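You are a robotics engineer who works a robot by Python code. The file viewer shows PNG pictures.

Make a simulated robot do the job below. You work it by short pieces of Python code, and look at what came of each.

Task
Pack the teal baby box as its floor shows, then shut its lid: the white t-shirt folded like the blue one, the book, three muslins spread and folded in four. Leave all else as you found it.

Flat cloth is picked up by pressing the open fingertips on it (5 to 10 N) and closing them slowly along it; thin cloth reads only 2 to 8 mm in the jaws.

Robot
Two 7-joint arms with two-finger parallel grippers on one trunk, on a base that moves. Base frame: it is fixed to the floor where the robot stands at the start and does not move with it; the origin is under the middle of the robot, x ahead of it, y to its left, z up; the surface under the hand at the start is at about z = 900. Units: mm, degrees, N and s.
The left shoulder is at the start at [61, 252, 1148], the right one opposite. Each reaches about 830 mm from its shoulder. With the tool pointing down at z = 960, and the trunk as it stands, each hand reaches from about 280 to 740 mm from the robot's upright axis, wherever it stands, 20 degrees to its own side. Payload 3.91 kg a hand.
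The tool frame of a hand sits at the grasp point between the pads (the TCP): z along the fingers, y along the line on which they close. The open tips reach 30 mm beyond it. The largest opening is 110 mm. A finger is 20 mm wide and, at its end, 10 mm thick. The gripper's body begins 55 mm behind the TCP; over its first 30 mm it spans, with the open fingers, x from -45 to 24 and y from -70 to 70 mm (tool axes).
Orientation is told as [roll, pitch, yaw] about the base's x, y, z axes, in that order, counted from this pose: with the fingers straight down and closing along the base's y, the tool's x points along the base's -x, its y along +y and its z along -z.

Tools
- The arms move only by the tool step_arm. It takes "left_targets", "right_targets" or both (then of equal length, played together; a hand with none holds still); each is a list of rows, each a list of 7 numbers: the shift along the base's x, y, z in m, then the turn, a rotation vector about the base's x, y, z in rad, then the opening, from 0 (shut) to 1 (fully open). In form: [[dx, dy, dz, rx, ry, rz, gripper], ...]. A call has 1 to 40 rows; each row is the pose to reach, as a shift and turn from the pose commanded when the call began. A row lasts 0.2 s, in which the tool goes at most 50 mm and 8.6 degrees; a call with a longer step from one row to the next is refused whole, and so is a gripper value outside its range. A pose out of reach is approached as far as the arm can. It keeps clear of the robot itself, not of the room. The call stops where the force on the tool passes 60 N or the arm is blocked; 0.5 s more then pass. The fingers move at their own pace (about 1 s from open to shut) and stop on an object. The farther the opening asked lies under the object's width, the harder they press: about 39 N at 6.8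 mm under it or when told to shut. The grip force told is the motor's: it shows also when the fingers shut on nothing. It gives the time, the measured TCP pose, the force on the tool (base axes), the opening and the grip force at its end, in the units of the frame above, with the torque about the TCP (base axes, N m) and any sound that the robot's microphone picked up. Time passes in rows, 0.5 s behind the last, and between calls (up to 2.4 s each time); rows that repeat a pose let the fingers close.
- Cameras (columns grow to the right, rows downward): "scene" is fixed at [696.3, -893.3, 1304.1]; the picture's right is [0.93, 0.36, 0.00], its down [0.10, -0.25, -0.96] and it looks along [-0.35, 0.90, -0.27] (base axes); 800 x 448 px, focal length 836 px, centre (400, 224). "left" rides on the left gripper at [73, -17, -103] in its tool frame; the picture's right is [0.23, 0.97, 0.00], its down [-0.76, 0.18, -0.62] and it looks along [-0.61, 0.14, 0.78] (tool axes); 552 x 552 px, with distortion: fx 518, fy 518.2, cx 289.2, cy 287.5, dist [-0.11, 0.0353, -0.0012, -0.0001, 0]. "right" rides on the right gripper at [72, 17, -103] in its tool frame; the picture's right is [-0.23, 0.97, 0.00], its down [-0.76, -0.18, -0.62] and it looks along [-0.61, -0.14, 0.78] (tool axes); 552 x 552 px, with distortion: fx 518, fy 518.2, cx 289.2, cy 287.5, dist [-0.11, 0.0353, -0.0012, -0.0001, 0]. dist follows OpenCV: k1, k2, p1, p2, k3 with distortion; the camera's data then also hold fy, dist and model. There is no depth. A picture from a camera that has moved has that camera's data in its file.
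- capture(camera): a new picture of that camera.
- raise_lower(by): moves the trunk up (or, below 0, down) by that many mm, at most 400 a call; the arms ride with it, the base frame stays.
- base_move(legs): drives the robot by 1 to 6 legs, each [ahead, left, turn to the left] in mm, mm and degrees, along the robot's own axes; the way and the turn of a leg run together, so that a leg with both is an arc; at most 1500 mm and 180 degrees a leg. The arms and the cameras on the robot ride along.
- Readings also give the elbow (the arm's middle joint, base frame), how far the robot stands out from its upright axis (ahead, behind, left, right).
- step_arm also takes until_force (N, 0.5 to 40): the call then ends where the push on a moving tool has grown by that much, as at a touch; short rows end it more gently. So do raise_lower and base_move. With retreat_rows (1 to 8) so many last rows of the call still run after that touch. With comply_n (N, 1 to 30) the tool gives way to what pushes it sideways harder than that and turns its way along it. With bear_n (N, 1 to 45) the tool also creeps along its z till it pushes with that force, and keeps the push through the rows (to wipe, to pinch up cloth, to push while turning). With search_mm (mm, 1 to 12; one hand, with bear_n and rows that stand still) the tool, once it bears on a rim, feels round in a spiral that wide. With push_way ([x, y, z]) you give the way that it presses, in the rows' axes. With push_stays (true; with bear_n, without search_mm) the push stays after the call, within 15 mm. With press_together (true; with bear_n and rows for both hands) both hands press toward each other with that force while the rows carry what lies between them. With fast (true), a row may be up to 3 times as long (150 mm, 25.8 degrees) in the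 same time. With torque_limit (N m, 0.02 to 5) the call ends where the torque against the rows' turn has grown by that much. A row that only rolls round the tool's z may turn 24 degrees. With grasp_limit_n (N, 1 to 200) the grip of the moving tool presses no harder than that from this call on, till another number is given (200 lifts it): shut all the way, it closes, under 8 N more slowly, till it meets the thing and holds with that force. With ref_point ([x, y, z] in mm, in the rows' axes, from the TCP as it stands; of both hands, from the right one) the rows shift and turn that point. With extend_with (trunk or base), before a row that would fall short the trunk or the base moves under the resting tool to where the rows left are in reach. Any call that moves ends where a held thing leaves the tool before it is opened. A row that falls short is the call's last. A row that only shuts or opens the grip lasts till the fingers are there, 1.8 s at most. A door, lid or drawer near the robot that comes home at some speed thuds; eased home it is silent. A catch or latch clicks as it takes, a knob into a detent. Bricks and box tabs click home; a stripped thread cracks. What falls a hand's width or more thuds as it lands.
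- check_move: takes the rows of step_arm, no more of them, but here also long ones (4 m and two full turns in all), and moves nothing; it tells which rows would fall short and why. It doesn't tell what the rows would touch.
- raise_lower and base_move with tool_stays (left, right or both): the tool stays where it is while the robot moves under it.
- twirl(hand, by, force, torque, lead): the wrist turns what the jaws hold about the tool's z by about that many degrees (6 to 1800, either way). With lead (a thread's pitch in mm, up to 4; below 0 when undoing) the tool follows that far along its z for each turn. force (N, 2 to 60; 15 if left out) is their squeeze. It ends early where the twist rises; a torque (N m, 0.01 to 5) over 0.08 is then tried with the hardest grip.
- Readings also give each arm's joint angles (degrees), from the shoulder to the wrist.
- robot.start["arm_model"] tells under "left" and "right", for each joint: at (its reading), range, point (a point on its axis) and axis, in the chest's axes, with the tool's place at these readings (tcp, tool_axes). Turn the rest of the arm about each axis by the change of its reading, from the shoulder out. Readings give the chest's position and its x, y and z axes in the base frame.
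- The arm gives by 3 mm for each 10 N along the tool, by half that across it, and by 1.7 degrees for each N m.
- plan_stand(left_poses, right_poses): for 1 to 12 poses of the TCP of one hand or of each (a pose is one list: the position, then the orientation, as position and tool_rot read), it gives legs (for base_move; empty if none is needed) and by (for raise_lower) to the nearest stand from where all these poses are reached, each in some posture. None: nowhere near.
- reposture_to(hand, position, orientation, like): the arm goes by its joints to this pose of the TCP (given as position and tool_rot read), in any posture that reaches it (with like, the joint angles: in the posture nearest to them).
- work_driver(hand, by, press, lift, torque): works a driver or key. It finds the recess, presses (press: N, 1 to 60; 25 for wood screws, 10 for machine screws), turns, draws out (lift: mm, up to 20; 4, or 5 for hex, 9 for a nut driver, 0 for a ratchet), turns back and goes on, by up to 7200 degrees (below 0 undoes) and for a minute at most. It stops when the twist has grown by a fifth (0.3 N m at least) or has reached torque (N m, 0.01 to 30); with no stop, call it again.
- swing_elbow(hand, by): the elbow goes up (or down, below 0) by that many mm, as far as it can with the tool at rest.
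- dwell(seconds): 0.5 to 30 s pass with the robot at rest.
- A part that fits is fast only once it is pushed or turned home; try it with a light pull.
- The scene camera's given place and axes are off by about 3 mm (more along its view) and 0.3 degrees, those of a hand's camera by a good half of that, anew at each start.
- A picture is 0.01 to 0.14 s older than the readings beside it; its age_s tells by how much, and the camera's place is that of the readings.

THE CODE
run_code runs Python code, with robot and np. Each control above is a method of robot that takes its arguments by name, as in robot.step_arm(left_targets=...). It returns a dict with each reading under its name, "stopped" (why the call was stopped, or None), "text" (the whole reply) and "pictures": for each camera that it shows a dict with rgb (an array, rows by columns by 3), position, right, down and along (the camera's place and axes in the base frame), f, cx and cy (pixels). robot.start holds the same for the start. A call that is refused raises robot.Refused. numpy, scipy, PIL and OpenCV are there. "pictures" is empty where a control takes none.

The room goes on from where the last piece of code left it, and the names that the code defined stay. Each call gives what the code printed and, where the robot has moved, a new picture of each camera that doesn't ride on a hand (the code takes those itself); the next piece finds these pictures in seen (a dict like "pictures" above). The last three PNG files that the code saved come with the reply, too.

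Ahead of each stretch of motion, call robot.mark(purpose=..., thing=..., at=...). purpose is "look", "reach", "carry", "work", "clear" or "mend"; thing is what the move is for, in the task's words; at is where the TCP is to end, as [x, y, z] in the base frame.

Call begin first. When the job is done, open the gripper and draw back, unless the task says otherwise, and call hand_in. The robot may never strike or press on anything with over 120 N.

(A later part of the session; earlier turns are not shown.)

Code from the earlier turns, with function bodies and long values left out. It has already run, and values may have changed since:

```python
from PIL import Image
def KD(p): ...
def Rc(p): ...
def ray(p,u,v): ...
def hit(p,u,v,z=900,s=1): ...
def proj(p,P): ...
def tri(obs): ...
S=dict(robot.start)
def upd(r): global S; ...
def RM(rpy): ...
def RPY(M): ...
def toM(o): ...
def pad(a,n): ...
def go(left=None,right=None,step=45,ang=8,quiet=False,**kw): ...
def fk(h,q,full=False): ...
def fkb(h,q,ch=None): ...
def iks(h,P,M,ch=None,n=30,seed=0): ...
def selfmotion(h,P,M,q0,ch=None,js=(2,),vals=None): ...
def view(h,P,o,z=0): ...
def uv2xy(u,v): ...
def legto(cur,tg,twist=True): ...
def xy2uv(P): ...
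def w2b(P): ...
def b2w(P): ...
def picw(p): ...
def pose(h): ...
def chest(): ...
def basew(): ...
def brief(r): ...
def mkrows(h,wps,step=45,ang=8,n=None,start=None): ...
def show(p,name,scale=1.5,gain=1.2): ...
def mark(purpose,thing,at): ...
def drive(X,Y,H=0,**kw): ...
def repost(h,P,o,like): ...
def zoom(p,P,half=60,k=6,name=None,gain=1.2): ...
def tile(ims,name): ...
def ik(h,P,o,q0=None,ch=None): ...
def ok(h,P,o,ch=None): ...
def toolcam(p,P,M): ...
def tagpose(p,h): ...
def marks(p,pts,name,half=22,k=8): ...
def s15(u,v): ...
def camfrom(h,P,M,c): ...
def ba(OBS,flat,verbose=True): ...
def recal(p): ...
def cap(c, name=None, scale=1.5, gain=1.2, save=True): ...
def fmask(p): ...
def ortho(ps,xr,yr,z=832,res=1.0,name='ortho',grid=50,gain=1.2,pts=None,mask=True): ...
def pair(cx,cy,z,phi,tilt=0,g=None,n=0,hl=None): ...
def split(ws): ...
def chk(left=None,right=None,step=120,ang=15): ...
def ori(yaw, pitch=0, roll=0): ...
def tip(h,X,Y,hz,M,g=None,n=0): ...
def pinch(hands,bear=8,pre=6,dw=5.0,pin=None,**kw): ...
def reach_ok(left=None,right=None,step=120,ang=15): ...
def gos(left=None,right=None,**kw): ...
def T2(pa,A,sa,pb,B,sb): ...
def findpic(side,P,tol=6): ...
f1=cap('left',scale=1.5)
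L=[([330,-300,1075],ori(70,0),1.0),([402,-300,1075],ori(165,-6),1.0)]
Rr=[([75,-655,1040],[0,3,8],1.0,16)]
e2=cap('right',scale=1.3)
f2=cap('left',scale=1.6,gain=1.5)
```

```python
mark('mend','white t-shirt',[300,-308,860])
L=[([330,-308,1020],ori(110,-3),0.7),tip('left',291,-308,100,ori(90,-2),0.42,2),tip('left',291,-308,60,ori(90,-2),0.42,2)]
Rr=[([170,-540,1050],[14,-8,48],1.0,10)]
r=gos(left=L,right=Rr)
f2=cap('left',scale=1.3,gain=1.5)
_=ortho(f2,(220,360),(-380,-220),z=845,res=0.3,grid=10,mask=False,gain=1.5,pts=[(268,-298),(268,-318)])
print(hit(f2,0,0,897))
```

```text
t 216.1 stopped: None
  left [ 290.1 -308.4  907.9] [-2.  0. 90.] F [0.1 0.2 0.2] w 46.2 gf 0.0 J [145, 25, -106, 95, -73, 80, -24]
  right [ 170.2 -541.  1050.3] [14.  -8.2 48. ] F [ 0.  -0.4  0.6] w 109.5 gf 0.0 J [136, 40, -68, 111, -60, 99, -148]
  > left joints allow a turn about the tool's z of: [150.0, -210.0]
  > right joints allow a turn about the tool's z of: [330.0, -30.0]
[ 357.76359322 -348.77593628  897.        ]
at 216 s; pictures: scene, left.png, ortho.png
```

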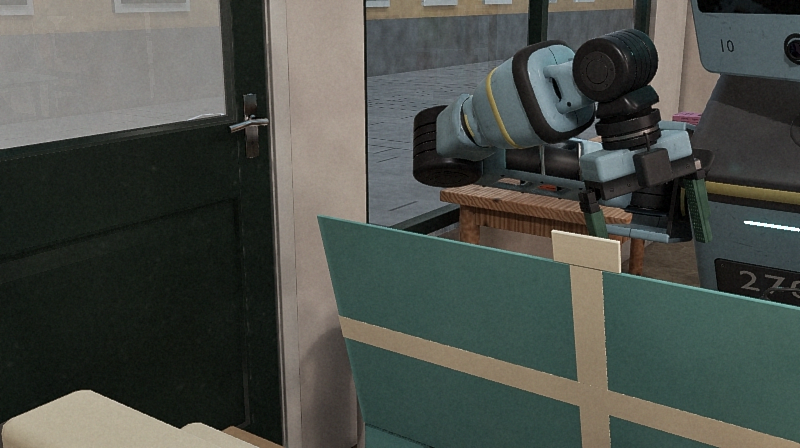

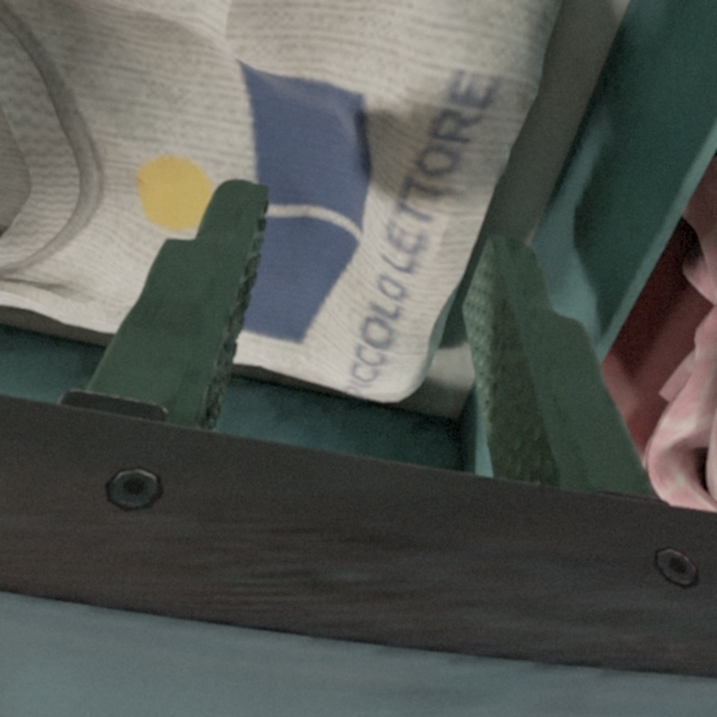

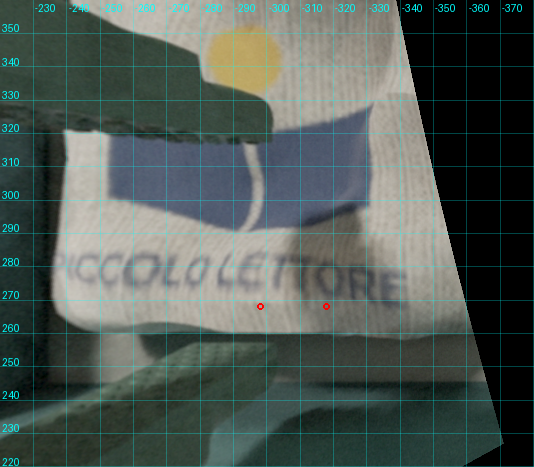

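```python
L=[tip('left',286,-308,45,ori(90,8),0.35,1),tip('left',286,-308,23,ori(90,10),0.35,2),tip('left',296,-308,25,ori(90,10),0.53,3),tip('left',299,-308,22,ori(90,0),0.46,2),tip('left',301,-308,17,ori(90,-9),0.44,2)]
r=gos(left=L)
f2=cap('left',scale=1.3,gain=1.5)
_=ortho(f2,(220,360),(-380,-220),z=842,res=0.3,grid=10,mask=False,gain=1.5)
```

```text
t 218.6 stopped: None
  left [ 295.8 -308.3  864.8] [-8.8  0.2 90. ] F [-0.1  0.2  0.7] w 47.4 gf 0.3 J [143, 25, -111, 100, -83, 72, -18]
  right [ 170.  -540.6 1050.4] [14.  -8.2 48. ] F [-0.3 -0.4  0.5] w 109.5 gf 0.1 J [136, 40, -68, 111, -60, 99, -148]
  > left joints allow a turn about the tool's z of: [150.0, -190.0]
at 219 s; pictures: scene, left.png, ortho.png
```

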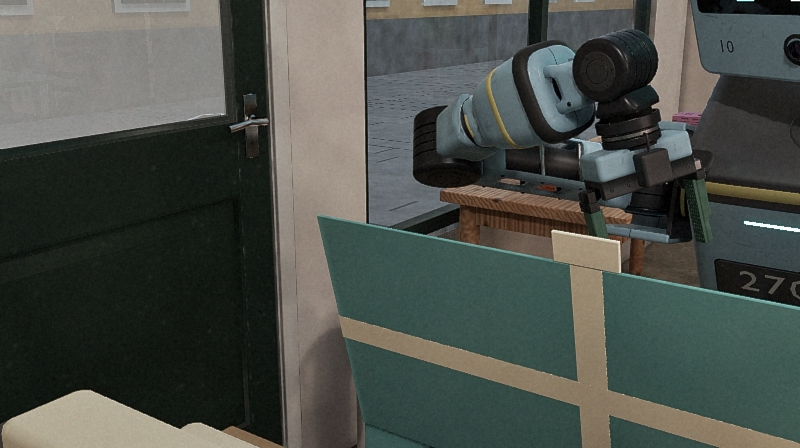

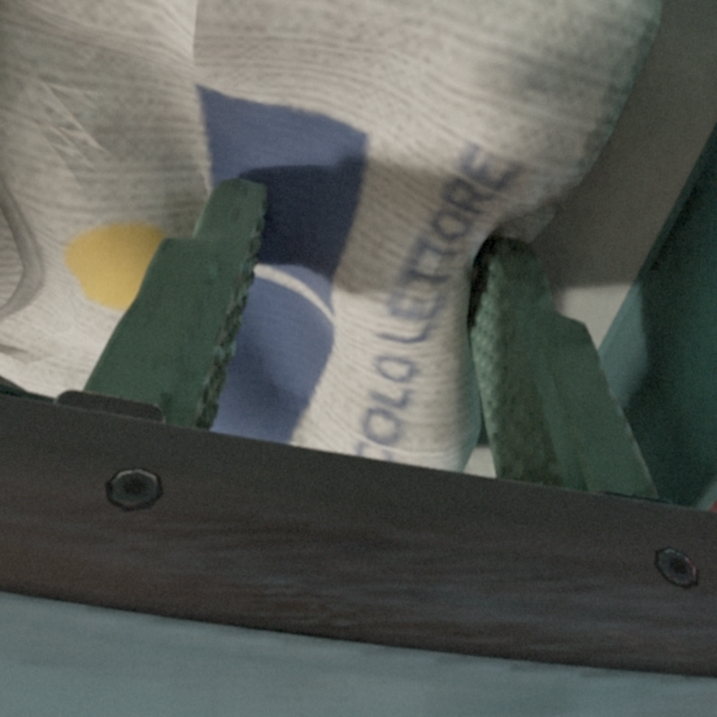

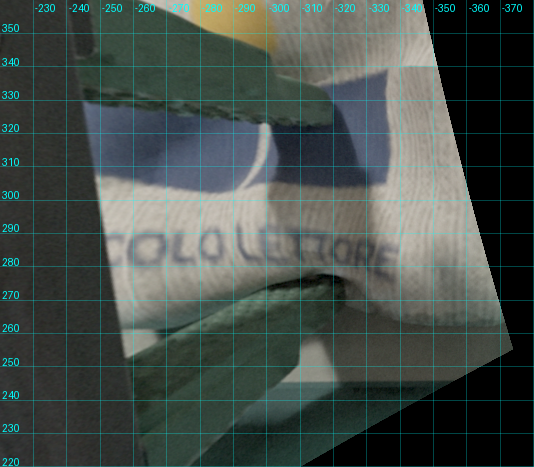

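```python
r=pinch(['left'],bear=7,pre=6,dw=5,pin={'left':[1,0,-0.16]},grasp_limit_n=30)
L=[tip('left',318,-308,35,ori(90,-12),0,2),tip('left',325,-308,75,ori(90,-16),0,2),tip('left',338,-308,110,ori(90,-20),0,2)]
r=gos(left=L)
e2=cap('right',scale=1.6,gain=1.5); f2=cap('left',scale=1.0,gain=1.5)
```

```text
t 222.4 stopped: None
  left [ 314.4 -307.7  857.3] [-9.2  0.2 90. ] F [-1.8  0.6  7.1] w 11.5 gf 22.7 J [141, 24, -111, 96, -84, 71, -21]
  right [ 169.6 -540.7 1050.6] [13.9 -8.2 48. ] F [-0.3 -0.4  0.5] w 109.5 gf 0.0 J [136, 40, -68, 111, -60, 99, -148]
  > left_mean force: [1.24, 1.87, 7.55]
  > right_mean force: [-0.34, 0.27, 0.49]
  > left joints allow a turn about the tool's z of: [150.0, -200.0]
t 224.7 stopped: None
  left [ 328.4 -308.3  953. ] [-19.8  -0.1  90.3] F [ 0.   0.2 -0.1] w 10.0 gf 39.2 J [151, 25, -107, 98, -85, 74, -19]
  right [ 170.4 -540.9 1050.2] [14.  -8.1 48. ] F [-0.4 -0.4  0.6] w 109.5 gf 0.0 J [136, 40, -68, 111, -60, 99, -148]
  > left joints allow a turn about the tool's z of: [150.0, -190.0]
at 225 s; pictures: scene, right.png, left.png
```

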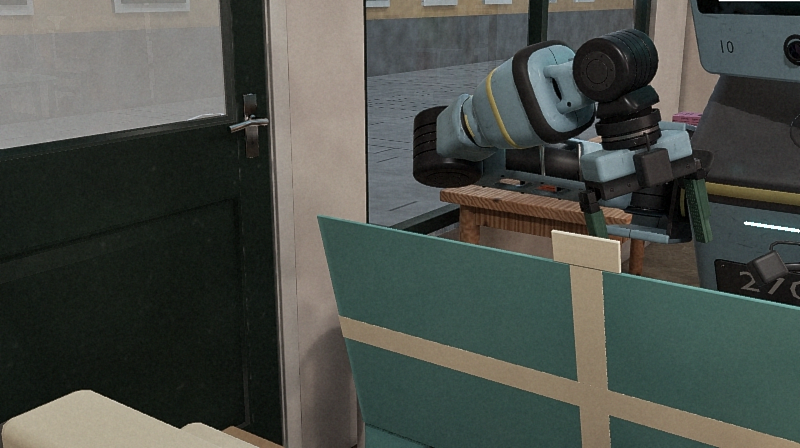

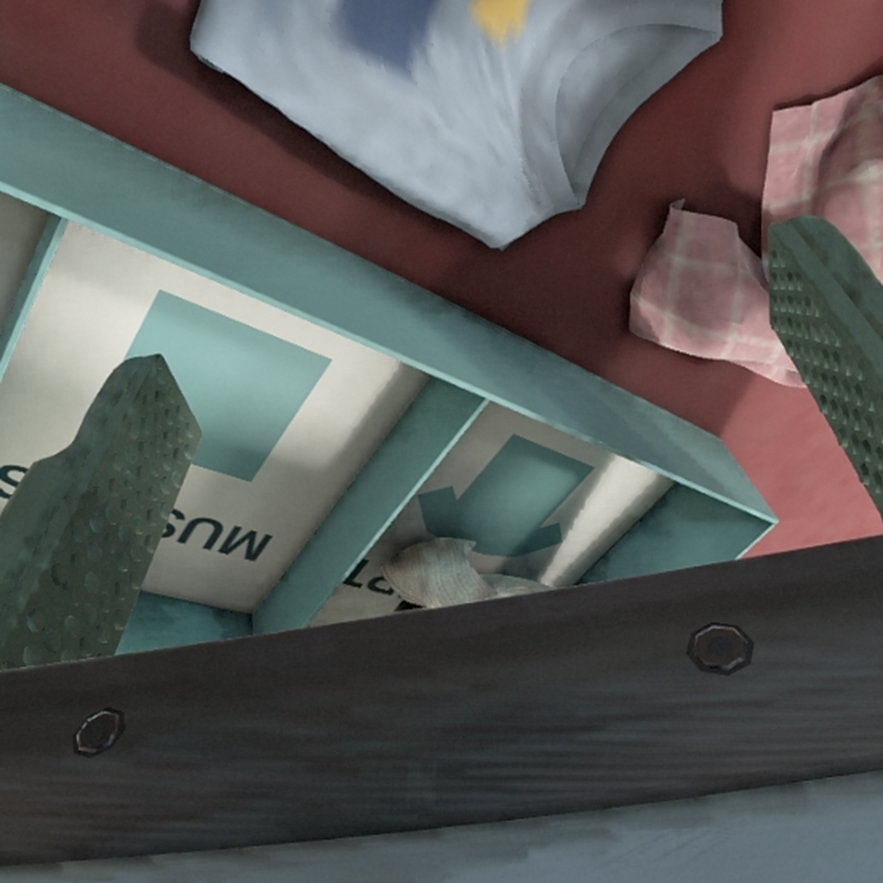

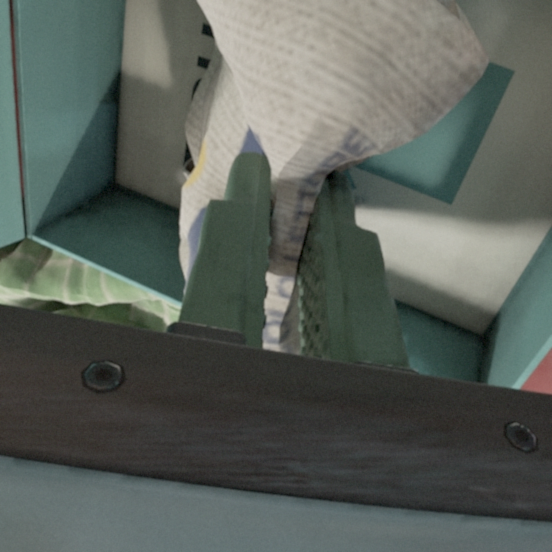

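```python
L=[tip('left',360,-308,145,ori(90,-22),0,2),tip('left',400,-308,165,ori(90,-25),0,2),tip('left',438,-308,160,ori(90,-28),0,2)]
Rr=[([185,-535,1030],[20,-20,45],1.0,6)]
r=gos(left=L,right=Rr)
e2=cap('right',scale=1.6,gain=1.5); f2=cap('left',scale=1.0,gain=1.5)
```

```text
t 227.1 stopped: None
  left [ 424.3 -308.6 1004.6] [-27.9  -0.1  89.7] F [0.1 0.4 0. ] w 10.0 gf 38.7 J [150, 19, -106, 76, -87, 72, -33]
  right [ 184.2 -535.1 1030. ] [ 20.  -19.8  45.1] F [-0.4 -0.6  0.6] w 109.5 gf 0.1 J [128, 46, -64, 116, -65, 87, -152]
  > left joints allow a turn about the tool's z of: [140.0, -200.0]
  > right joints allow a turn about the tool's z of: [340.0, -20.0]
at 229 s; pictures: scene, right.png, left.png
```

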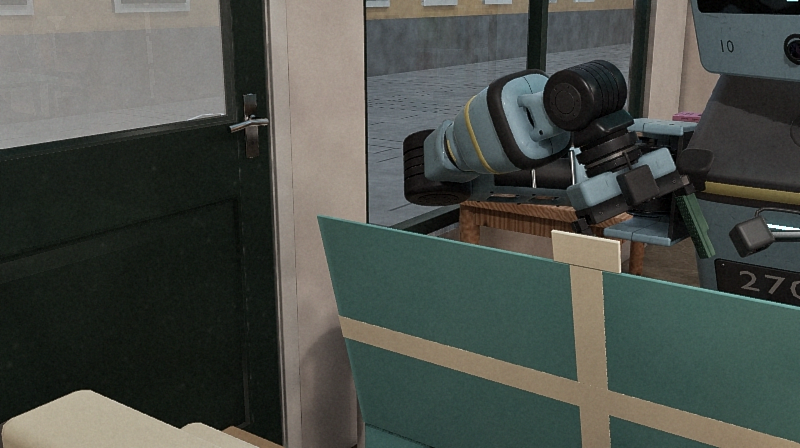

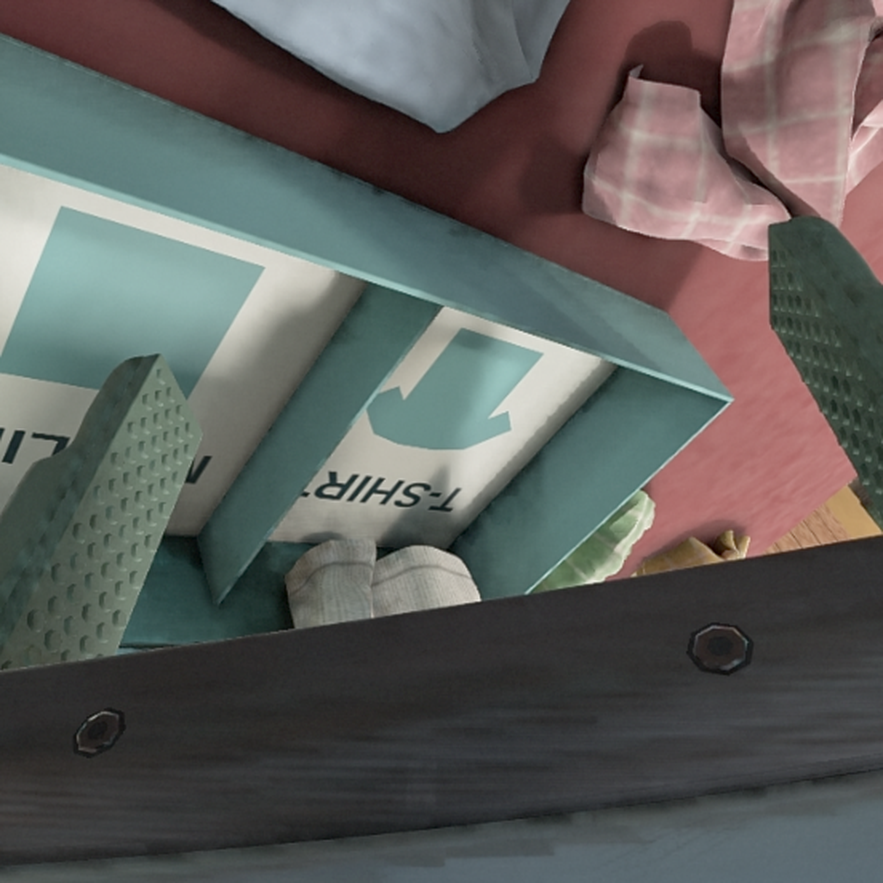

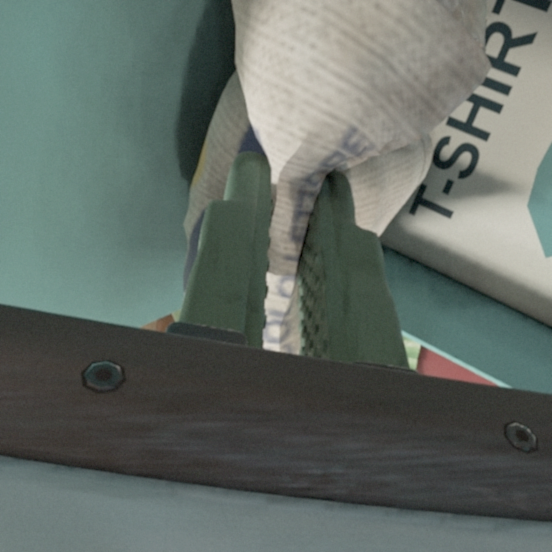

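```python
def atY(p,uv,s,Y):
    o,d=ray(p,(uv[0]+.5)/s-.5,(uv[1]+.5)/s-.5); return (o+d*(Y-o[1])/d[1]).round()
for uv,Ys in(((373,540),(-340,-320,-300)),((286,578),(-380,-360)),((420,546),(-290,-270,-250)),((468,566),(-260,-240))):
    print(uv,[atY(e2,uv,1.6,Y) for Y in Ys])
print(pose('left')[0]+30*pose('left')[1][:,2])
```

```text
(373, 540) [array([ 405., -340.,  877.]), array([ 425., -320.,  861.]), array([ 445., -300.,  845.])]
(286, 578) [array([ 436., -380.,  882.]), array([ 462., -360.,  863.])]
(420, 546) [array([ 420., -290.,  867.]), array([ 438., -270.,  853.]), array([ 456., -250.,  839.])]
(468, 566) [array([ 418., -260.,  883.]), array([ 434., -240.,  870.])]
[ 438.33573425 -308.6011659   978.08707148]
at 229 s; pictures: none, as the robot has not moved
```

```python
L=[tip('left',432,-308,142,ori(90,-28),0,1),tip('left',420,-308,131,ori(90,-28),0,1),tip('left',395,-308,127,ori(90,-30),0,2),tip('left',368,-308,120,ori(90,-32),0,2)]
r=gos(left=L)
e2=cap('right',scale=1.6,gain=1.5); f2=cap('left',scale=1.0,gain=1.5)
```

```text
t 233.6 stopped: None
  left [ 352.  -307.7  963. ] [-31.9   0.   90.1] F [-0.1  0.5 -0.1] w 10.0 gf 39.2 J [151, 26, -109, 101, -98, 70, -12]
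  right [ 184.8 -534.8 1030.1] [ 20.  -19.8  45.1] F [ 0.2 -0.7  0.5] w 109.5 gf 0.0 J [128, 46, -64, 116, -65, 87, -152]
  > left joints allow a turn about the tool's z of: [160.0, -190.0]
at 234 s; pictures: scene, right.png, left.png
```

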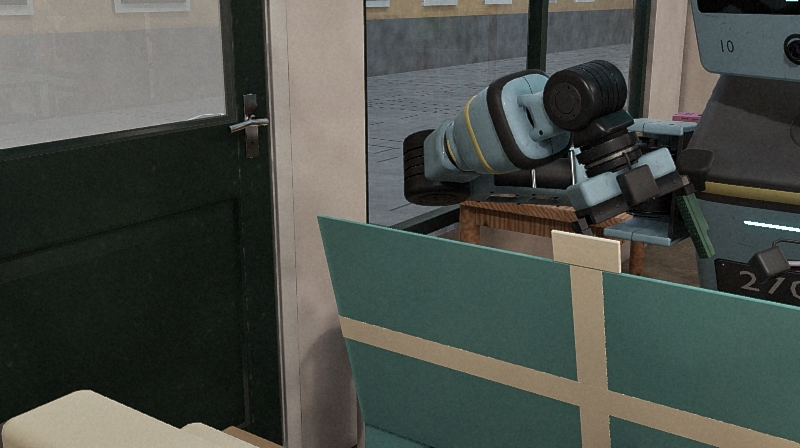

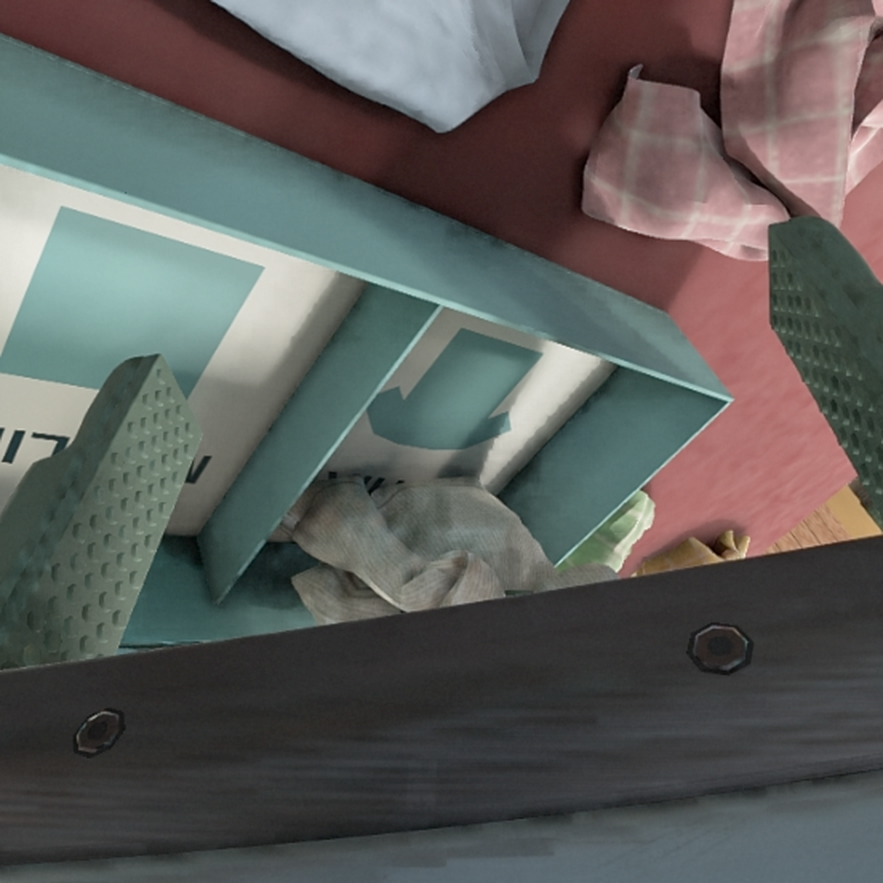

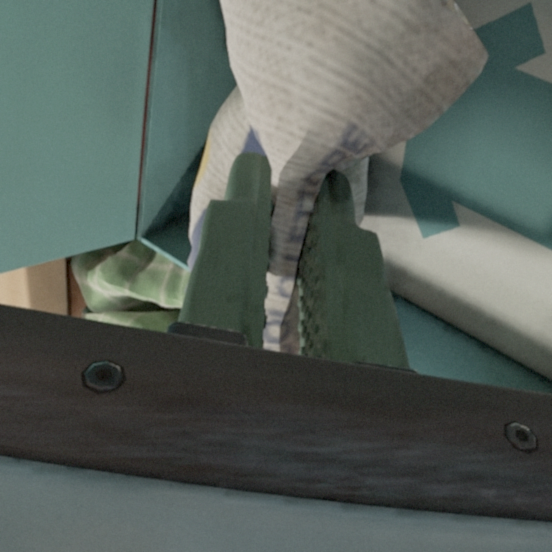

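```python
im=Image.fromarray(np.clip(255*(e2['rgb']/255.)**(1/1.7),0,255).astype(np.uint8)).crop((150,270,400,400)).resize((1250,650),Image.BICUBIC); im.save('z.png')
for uv in((358,477),(480,485),(420,485),(285,520)): print(uv,hit(e2,*uv,832,1.6).round())
```

```text
(358, 477) [ 404. -332.  832.]
(480, 485) [ 398. -237.  832.]
(420, 485) [ 405. -284.  832.]
(285, 520) [ 448. -358.  832.]
at 234 s; pictures: z.png
```

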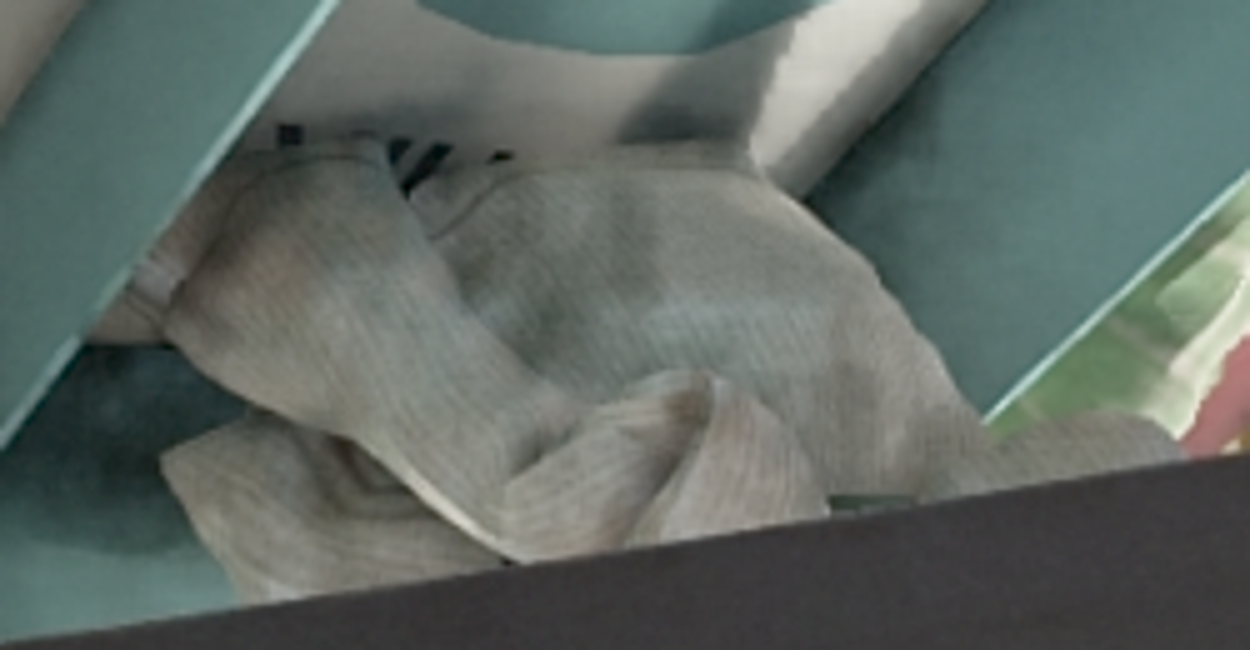

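```python
L=[tip('left',336,-308,108,ori(90,-32),0,2),tip('left',310,-308,88,ori(90,-30),0,2),tip('left',296,-308,62,ori(90,-24),0,2),tip('left',292,-308,38,ori(90,-17),0,2),tip('left',291,-308,22,ori(90,-12),0,2)]
r=gos(left=L)
g1=cap('left','l0',scale=1.0,gain=1.5); g2=cap('right','r0',scale=1.3,gain=1.5)
```

```text
t 236.4 stopped: None
  left [ 284.6 -307.3  869.7] [-12.1   0.1  90. ] F [-0.1  0.2  0.6] w 9.6 gf 38.7 J [144, 27, -111, 105, -87, 71, -13]
  right [ 184.8 -534.6 1030.2] [ 19.9 -19.8  45.1] F [ 0.1 -0.7  0.6] w 109.5 gf 0.1 J [128, 46, -64, 116, -65, 87, -152]
  > left joints allow a turn about the tool's z of: [150.0, -190.0]
at 236 s; pictures: scene, l0.png, r0.png
```

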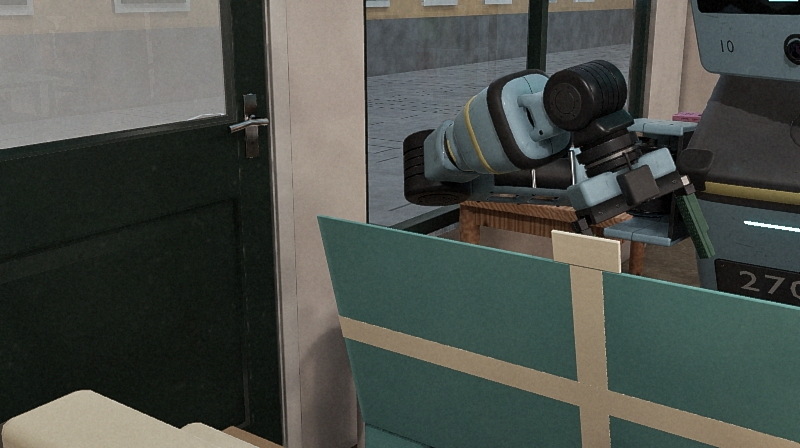

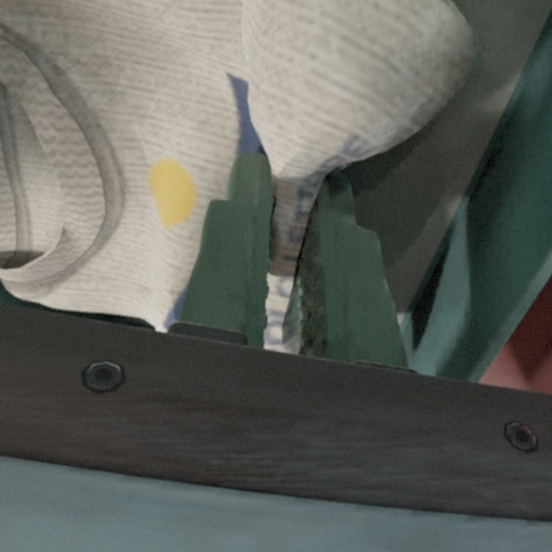

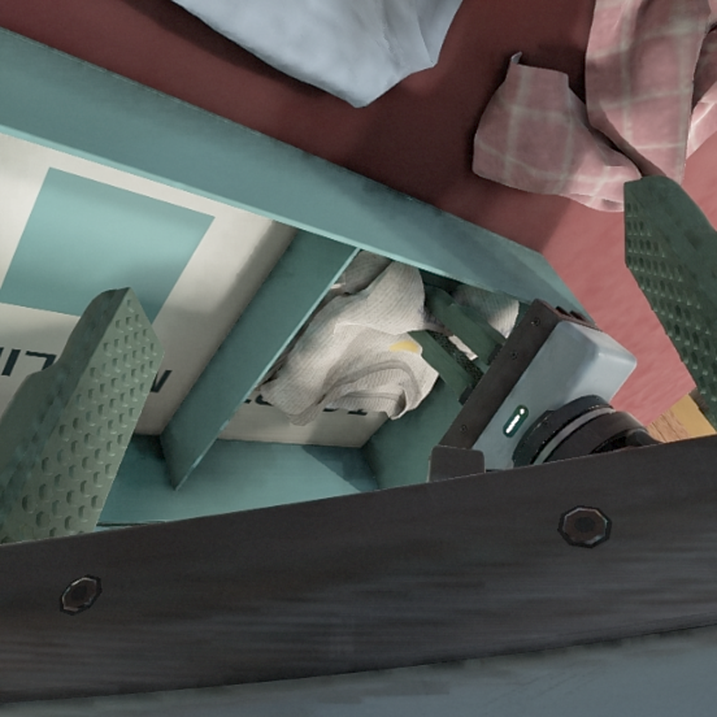

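```python
mark('clear','white t-shirt',[402,-300,1075])
L=[tip('left',302,-308,19,ori(90,-10),0,2),tip('left',303,-308,19,ori(90,-8),0.4,4),tip('left',301,-308,50,ori(90,-6),0.42,2),tip('left',305,-308,110,ori(95,-4),0.5,2),([402,-300,1075],ori(165,-6),1.0)]
r=gos(left=L)
g1=cap('left','l0',scale=1.6,gain=1.5); g2=cap('right','r0',scale=1.6,gain=1.5)
```

```text
t 240.7 stopped: None
  left [ 401.7 -301.  1074.9] [ -1.8   6.  165. ] F [ 0.  -0.1  0.3] w 109.9 gf 0.0 J [154, 8, -108, 47, -62, 95, 22]
  right [ 184.7 -534.7 1030.3] [ 19.9 -19.8  45.1] F [-0.2 -0.6  0.6] w 109.5 gf 0.1 J [129, 46, -64, 116, -65, 87, -152]
  > left joints allow a turn about the tool's z of: [190.0, -160.0]
at 241 s; pictures: scene, l0.png, r0.png
```

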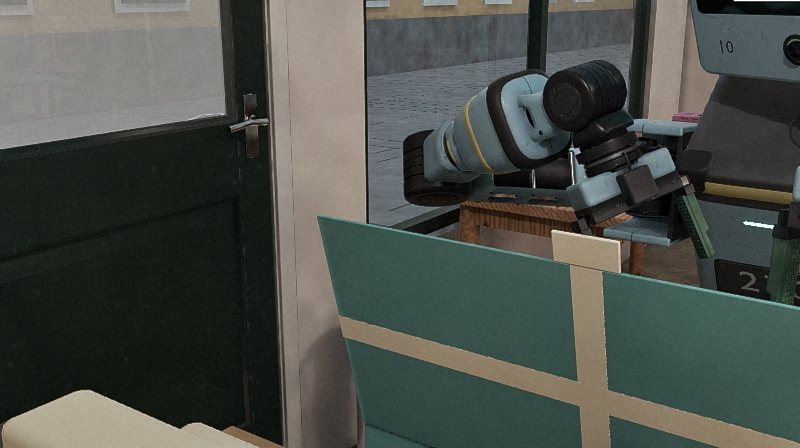

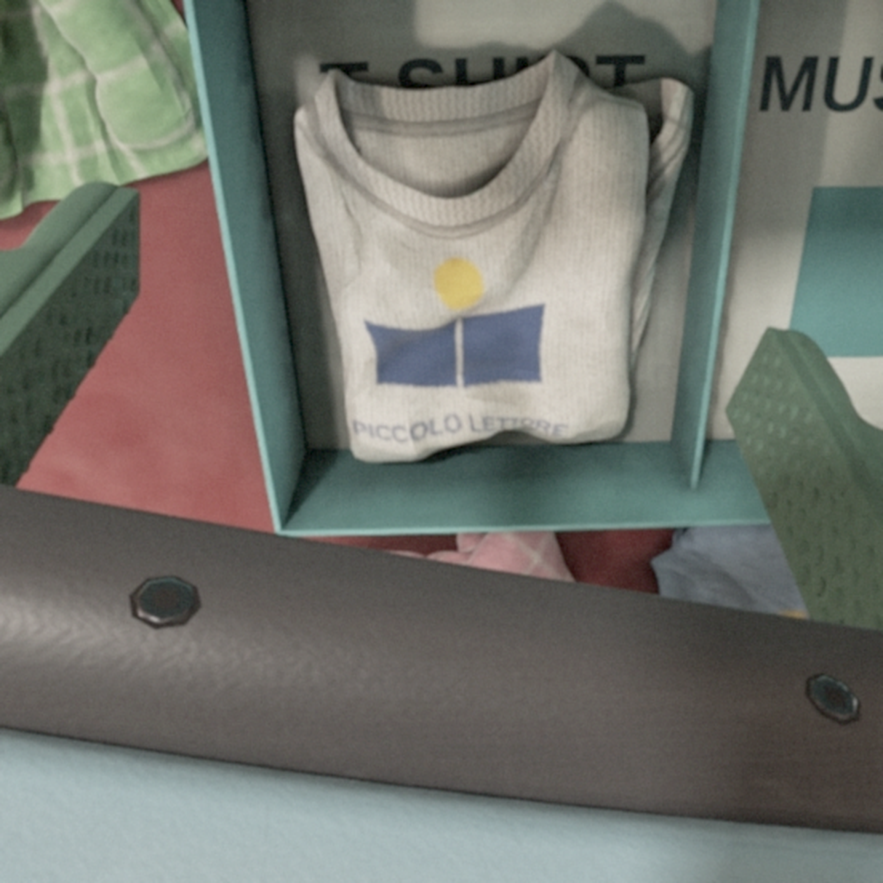

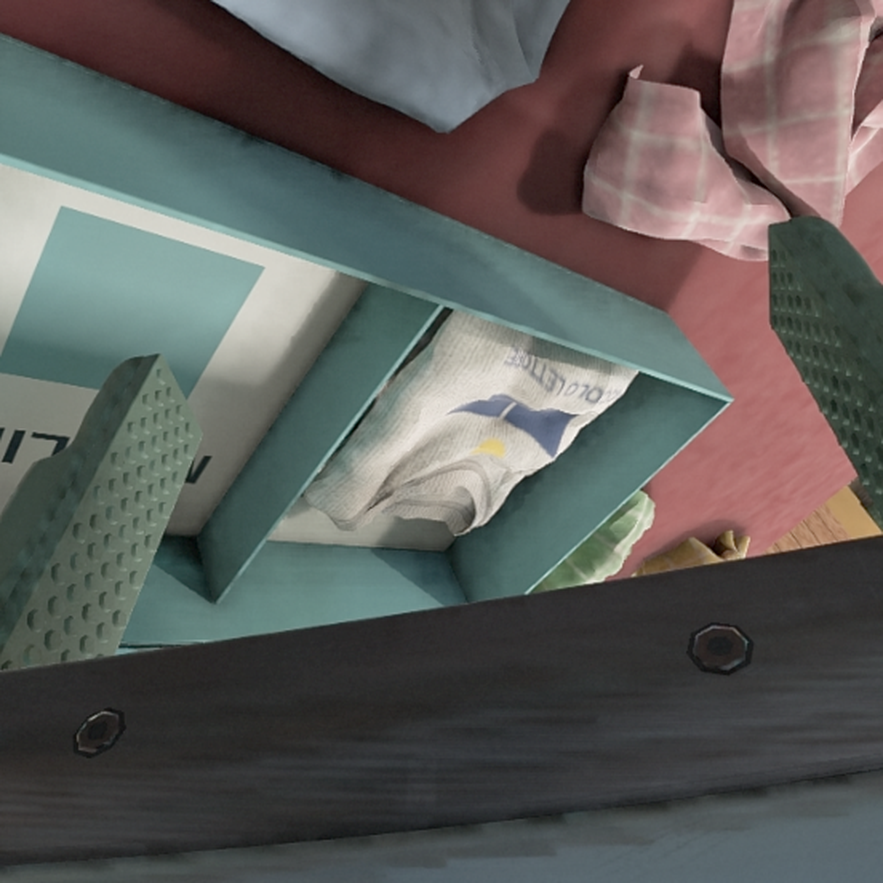

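```python
for n,A,B in [('sun',(458,284),(492,449)),('book L top',(364,321),(556,459)),('book R top',(545,304),(448,412)),('book R bot',(541,382),(484,400)),('book L bot',(378,385),(571,416)),('text end',(568,432),(504,357)),('collar R',(557,50),(352,530)),('collar L',(332,70),(463,535))]:
    print(n,T2(g1,A,1.6,g2,B,1.6))
print('hem corner',hit(g1,690,88,838,1.6).round())
_=ortho(g1,(230,450),(-420,-200),z=855,res=0.3,grid=20,gain=1.5)
```

```text
sun (array([ 335.6, -296.7,  864.1]), [1.3, 1.3])
book L top (array([ 325.3, -258.7,  874.4]), [1.8, 1.8])
book R top (array([ 323. , -333.6,  855.4]), [2.4, 2.4])
book R bot (array([ 297. , -333.6,  871.3]), [5.7, 5.7])
book L bot (array([ 296.4, -263.8,  868.8]), [6.1, 6.1])
text end (array([ 270.6, -344.9,  871.4]), [4.2, 4.2])
collar R (array([ 421.9, -335.1,  857.1]), [0.4, 0.4])
collar L (array([ 417.3, -252.1,  858.7]), [0.4, 0.4])
hem corner [ 404. -389.  838.]
at 241 s; pictures: ortho.png
```

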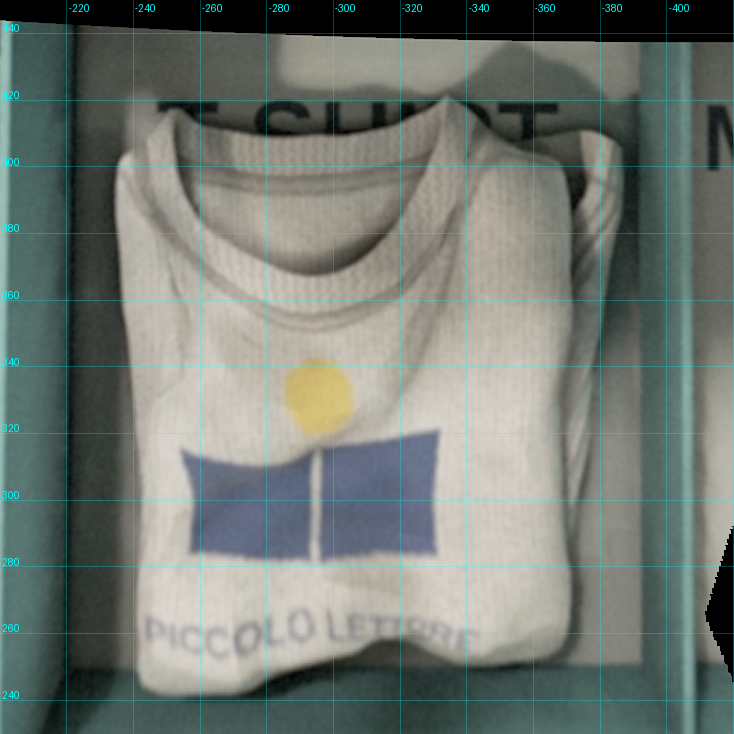

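```python
mark('work','white t-shirt',[292,-304,868])
L=[tip('left',320,-304,130,ori(178),0.7),tip('left',292,-304,75,ori(179.9),0.62,2),tip('left',292,-304,45,ori(179.9),0.62,2),tip('left',292,-304,19,ori(179.9),0.62,3),tip('left',292,-304,19,ori(179.9),0.72,2),tip('left',292,-304,80,ori(179.9),0.75,2),tip('left',385,-302,215,ori(168,-4),1.0)]
Rr=[([95,-650,1040],[0,3,8],1.0,14)]
r=gos(left=L,right=Rr)
g1=cap('left','l0',scale=1.4,gain=1.5); g2=cap('right','r0',scale=1.0,gain=1.3)
tile([ortho(g1,(230,450),(-420,-200),z=855,res=0.4,grid=20,gain=1.5,name=None),ortho(g2,(30,250),(-760,-540),z=850,res=0.4,grid=20,gain=1.5,name=None)],'o')
```

```text
t 244.8 stopped: None
  left [ 382.7 -301.8 1063.3] [ -0.6   3.6 168.1] F [0.2 0.1 0.2] w 109.5 gf 0.0 J [155, 10, -109, 54, -60, 95, 28]
  right [  95.1 -649.8 1040.1] [0.2 2.8 8. ] F [ 0.2 -0.4  0.4] w 109.5 gf 0.0 J [145, 56, -72, 128, -54, 109, -107]
  > left joints allow a turn about the tool's z of: [200.0, -150.0]
  > right joints allow a turn about the tool's z of: [280.0, -60.0]
at 245 s; pictures: scene, l0.png, r0.png, o.png
```

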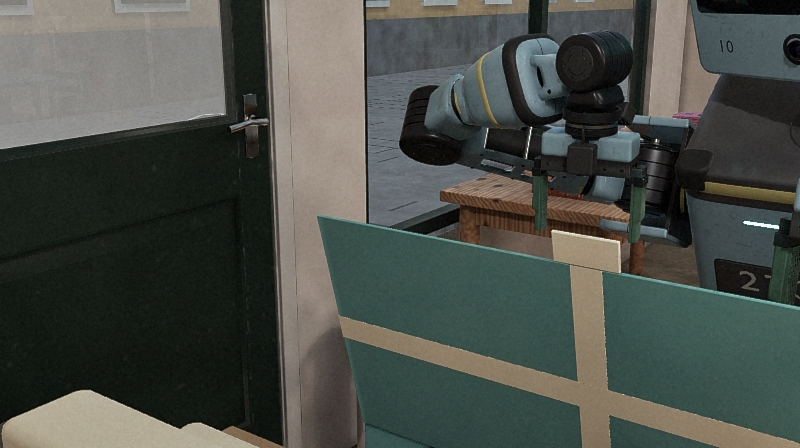

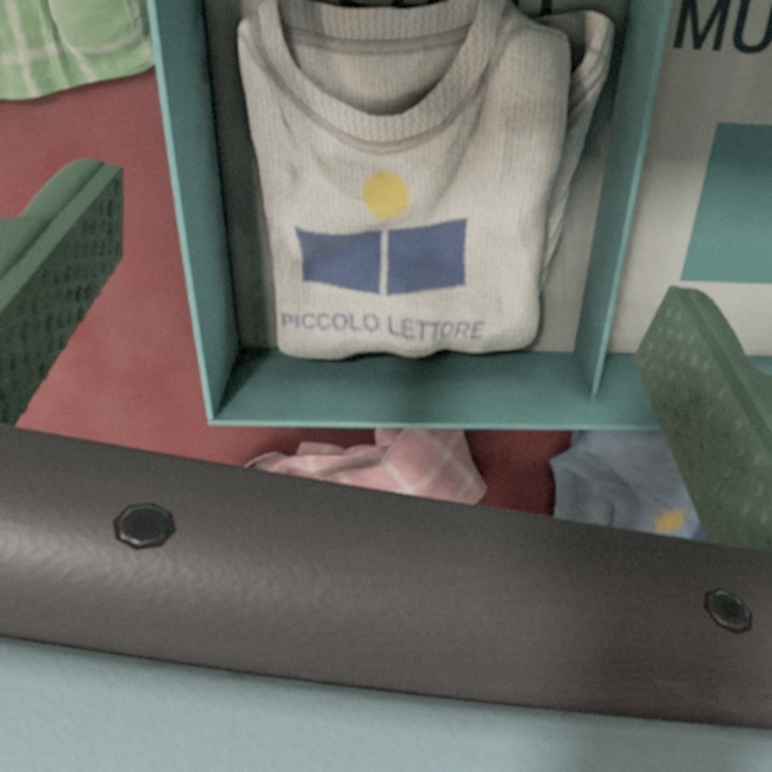

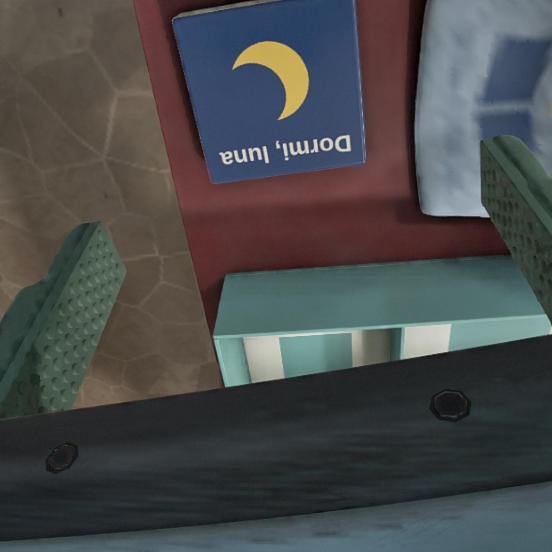

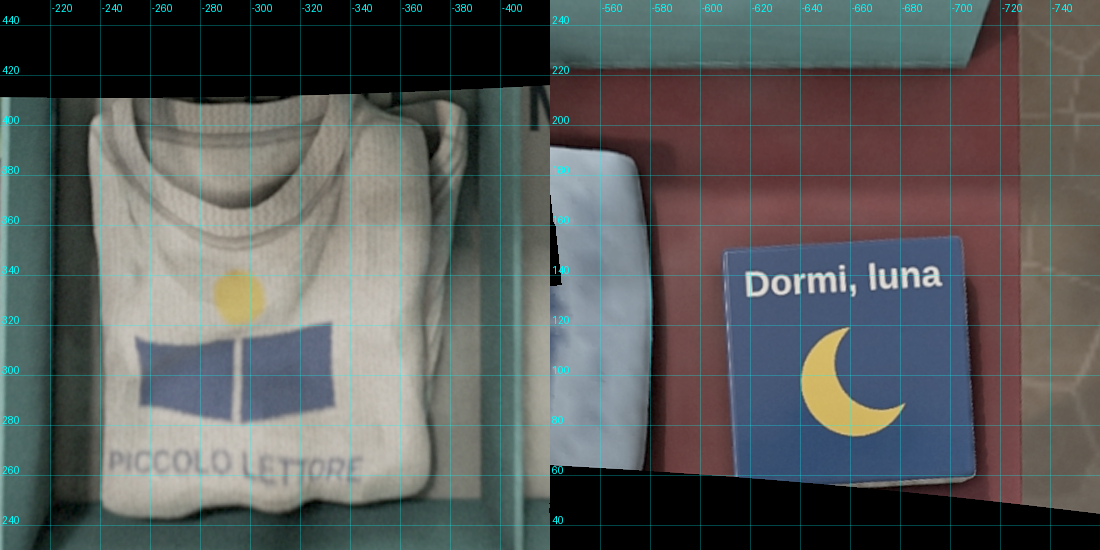

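```python
pbk=findpic('right',[75,-654,1040])[0]
mark('reach','book',[107,-660,860])
r=gos(right=[([107,-660,960],ori(-87),1.0)],left=[([300,-250,1080],ori(90),1.0),([220,-200,1080],ori(0),1.0)])
g2=cap('right','r0',scale=1.5,gain=1.3)
```

```text
t 249.7 stopped: None
  left [ 220.1 -199.6 1079.4] [-0.1  0.1 -0.2] F [0.5 0.1 0.1] w 109.5 gf 0.1 J [152, 42, -84, 101, -64, 108, -116]
  right [ 106.6 -660.3  959.7] [  0.1  -0.1 -87.2] F [ 0.2 -0.6  0.6] w 109.5 gf 0.0 J [146, 63, -87, 136, -67, 97, -17]
  > left joints allow a turn about the tool's z of: [50.0, -290.0]
  > right joints allow a turn about the tool's z of: [190.0, -160.0]
at 250 s; pictures: scene, r0.png
```

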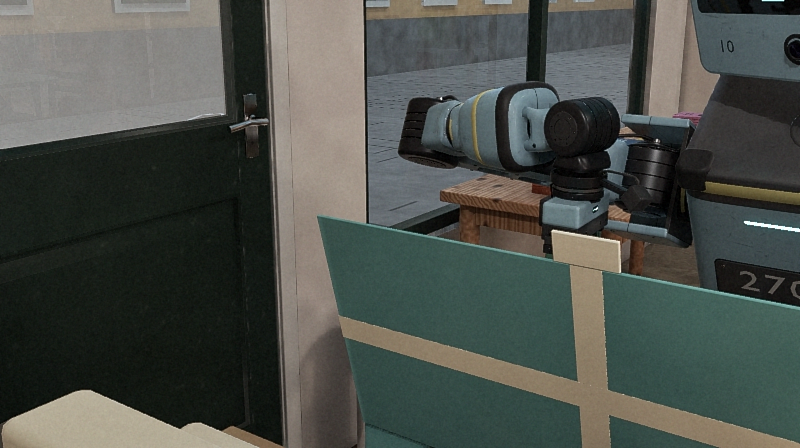

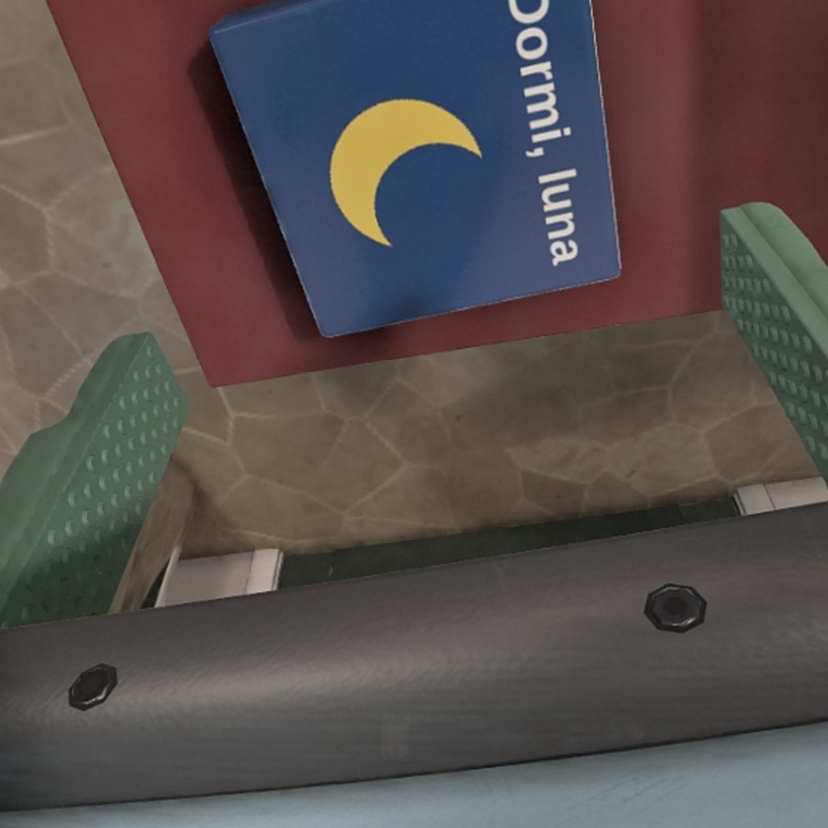

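```python
for n,A,B in [('moon1',(320,138),(391,247)),('moon2',(378,201),(482,158)),('c near right',(246,75),(324,338)),('c far right',(291,277),(621,276)),('c near left',(473,41),(209,36))]:
    print(n,T2(pbk,A,1.3,g2,B,1.5))
for z in (849,):
    print([hit(g2,*uv,z,1.5).round(1) for uv in[(324,338),(621,276),(209,36),(592,0)]])
gq=findpic('right',[95,-650,1040])[0]
print('box right rim',hit(gq,214,337,897).round(),'inner',hit(gq,218,338,897).round(),'divider',hit(gq,402,328,884).round(),'foot',hit(gq,226,273,827).round())
```

```text
moon1 (array([  89.2, -682.4,  850.5]), [0.8, 0.8])
moon2 (array([ 119.3, -659.6,  853.2]), [1.0, 1.0])
c near right (array([  60.6, -710.7,  847.8]), [1.1, 1.1])
c far right (array([ 156.6, -705.6,  848. ]), [0.4, 0.4])
c near left (array([  55.1, -615.8,  849.3]), [1.4, 1.4])
[array([  61.6, -711.1,  849. ]), array([ 156.8, -705.5,  849. ]), array([  55.7, -617.2,  849. ]), array([ 152.8, -626.4,  849. ])]
box right rim [ 240. -711.  897.] inner [ 241. -709.  897.] divider [ 254. -589.  884.] foot [ 238. -711.  827.]
at 250 s; pictures: none, as the robot has not moved
```

```python
Mb=ori(-86.7)
r=gos(right=[([106,-661,900],Mb,1.0,2),([106,-661,859],Mb,1.0,3),([106,-661,859],Mb,0.0,1),([106,-661,859],Mb,0.0,1)],grasp_limit_n=18)
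assert 88<S['right_width']<99
mark('carry','book',[345,-650,862])
r=gos(right=[([106,-661,885],Mb,0,1),([125,-660,945],Mb,0,2),([200,-655,965],ori(-88),0,2),([345,-650,960],ori(-90),0,4)])
g2=cap('right','r0',scale=1.3,gain=1.4)
```

```text
t 252.4 stopped: None
  left [ 220.4 -199.6 1079.8] [-0.   0.1 -0. ] F [0.3 0.2 0.4] w 109.5 gf 0.1 J [152, 42, -84, 100, -63, 108, -116]
  right [ 106.1 -661.1  858.6] [ -0.1   0.2 -86.7] F [ 0.2 -0.6  0.8] w 99.5 gf 15.3 J [134, 65, -97, 141, -85, 87, -17]
  > left_mean force: [0.16, -0.26, 0.24]
  > right_mean force: [-0.59, -0.14, 0.89]
  > right joints allow a turn about the tool's z of: [190.0, -150.0]
Traceback (most recent call last):
  File "code86", line 4, in <module>
    assert 88<S['right_width']<99
           ^^^^^^^^^^^^^^^^^^^^^^
AssertionError
at 252 s; pictures: scene
```

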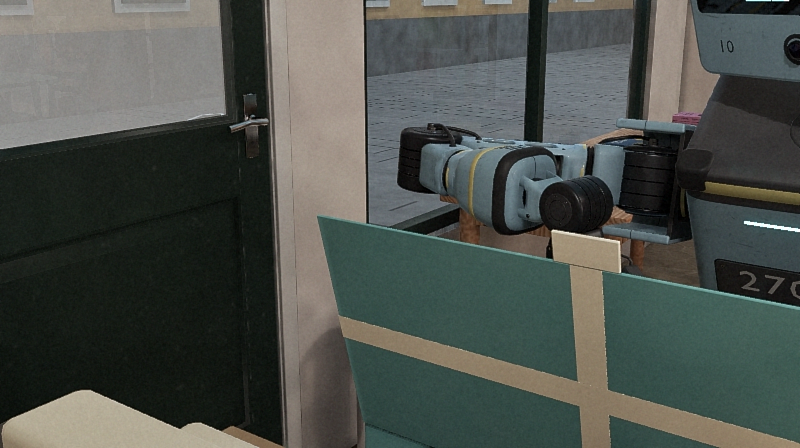

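```python
mark('carry','book',[345,-650,862])
r=gos(right=[([106,-661,885],Mb,0,1),([125,-660,945],Mb,0,2),([200,-655,965],ori(-88),0,2),([345,-650,955],ori(-90),0,4)])
g2=cap('right','r0',scale=1.3,gain=1.4)
_=ortho(g2,(230,480),(-740,-560),z=897,res=0.35,grid=10,gain=1.5,mask=False)
```

```text
t 254.7 stopped: None
  left [ 220.6 -199.6 1079.8] [-0.   0.1 -0. ] F [0.4 0.2 0.3] w 109.5 gf 0.1 J [152, 42, -84, 100, -63, 109, -116]
  right [ 344.9 -649.7  955.6] [ -0.1   0.  -89.6] F [ 0.3 -0.5 -0.7] w 99.5 gf 15.1 J [139, 38, -93, 82, -78, 97, -45]
  > right joints allow a turn about the tool's z of: [220.0, -120.0]
at 255 s; pictures: scene, r0.png, ortho.png
```

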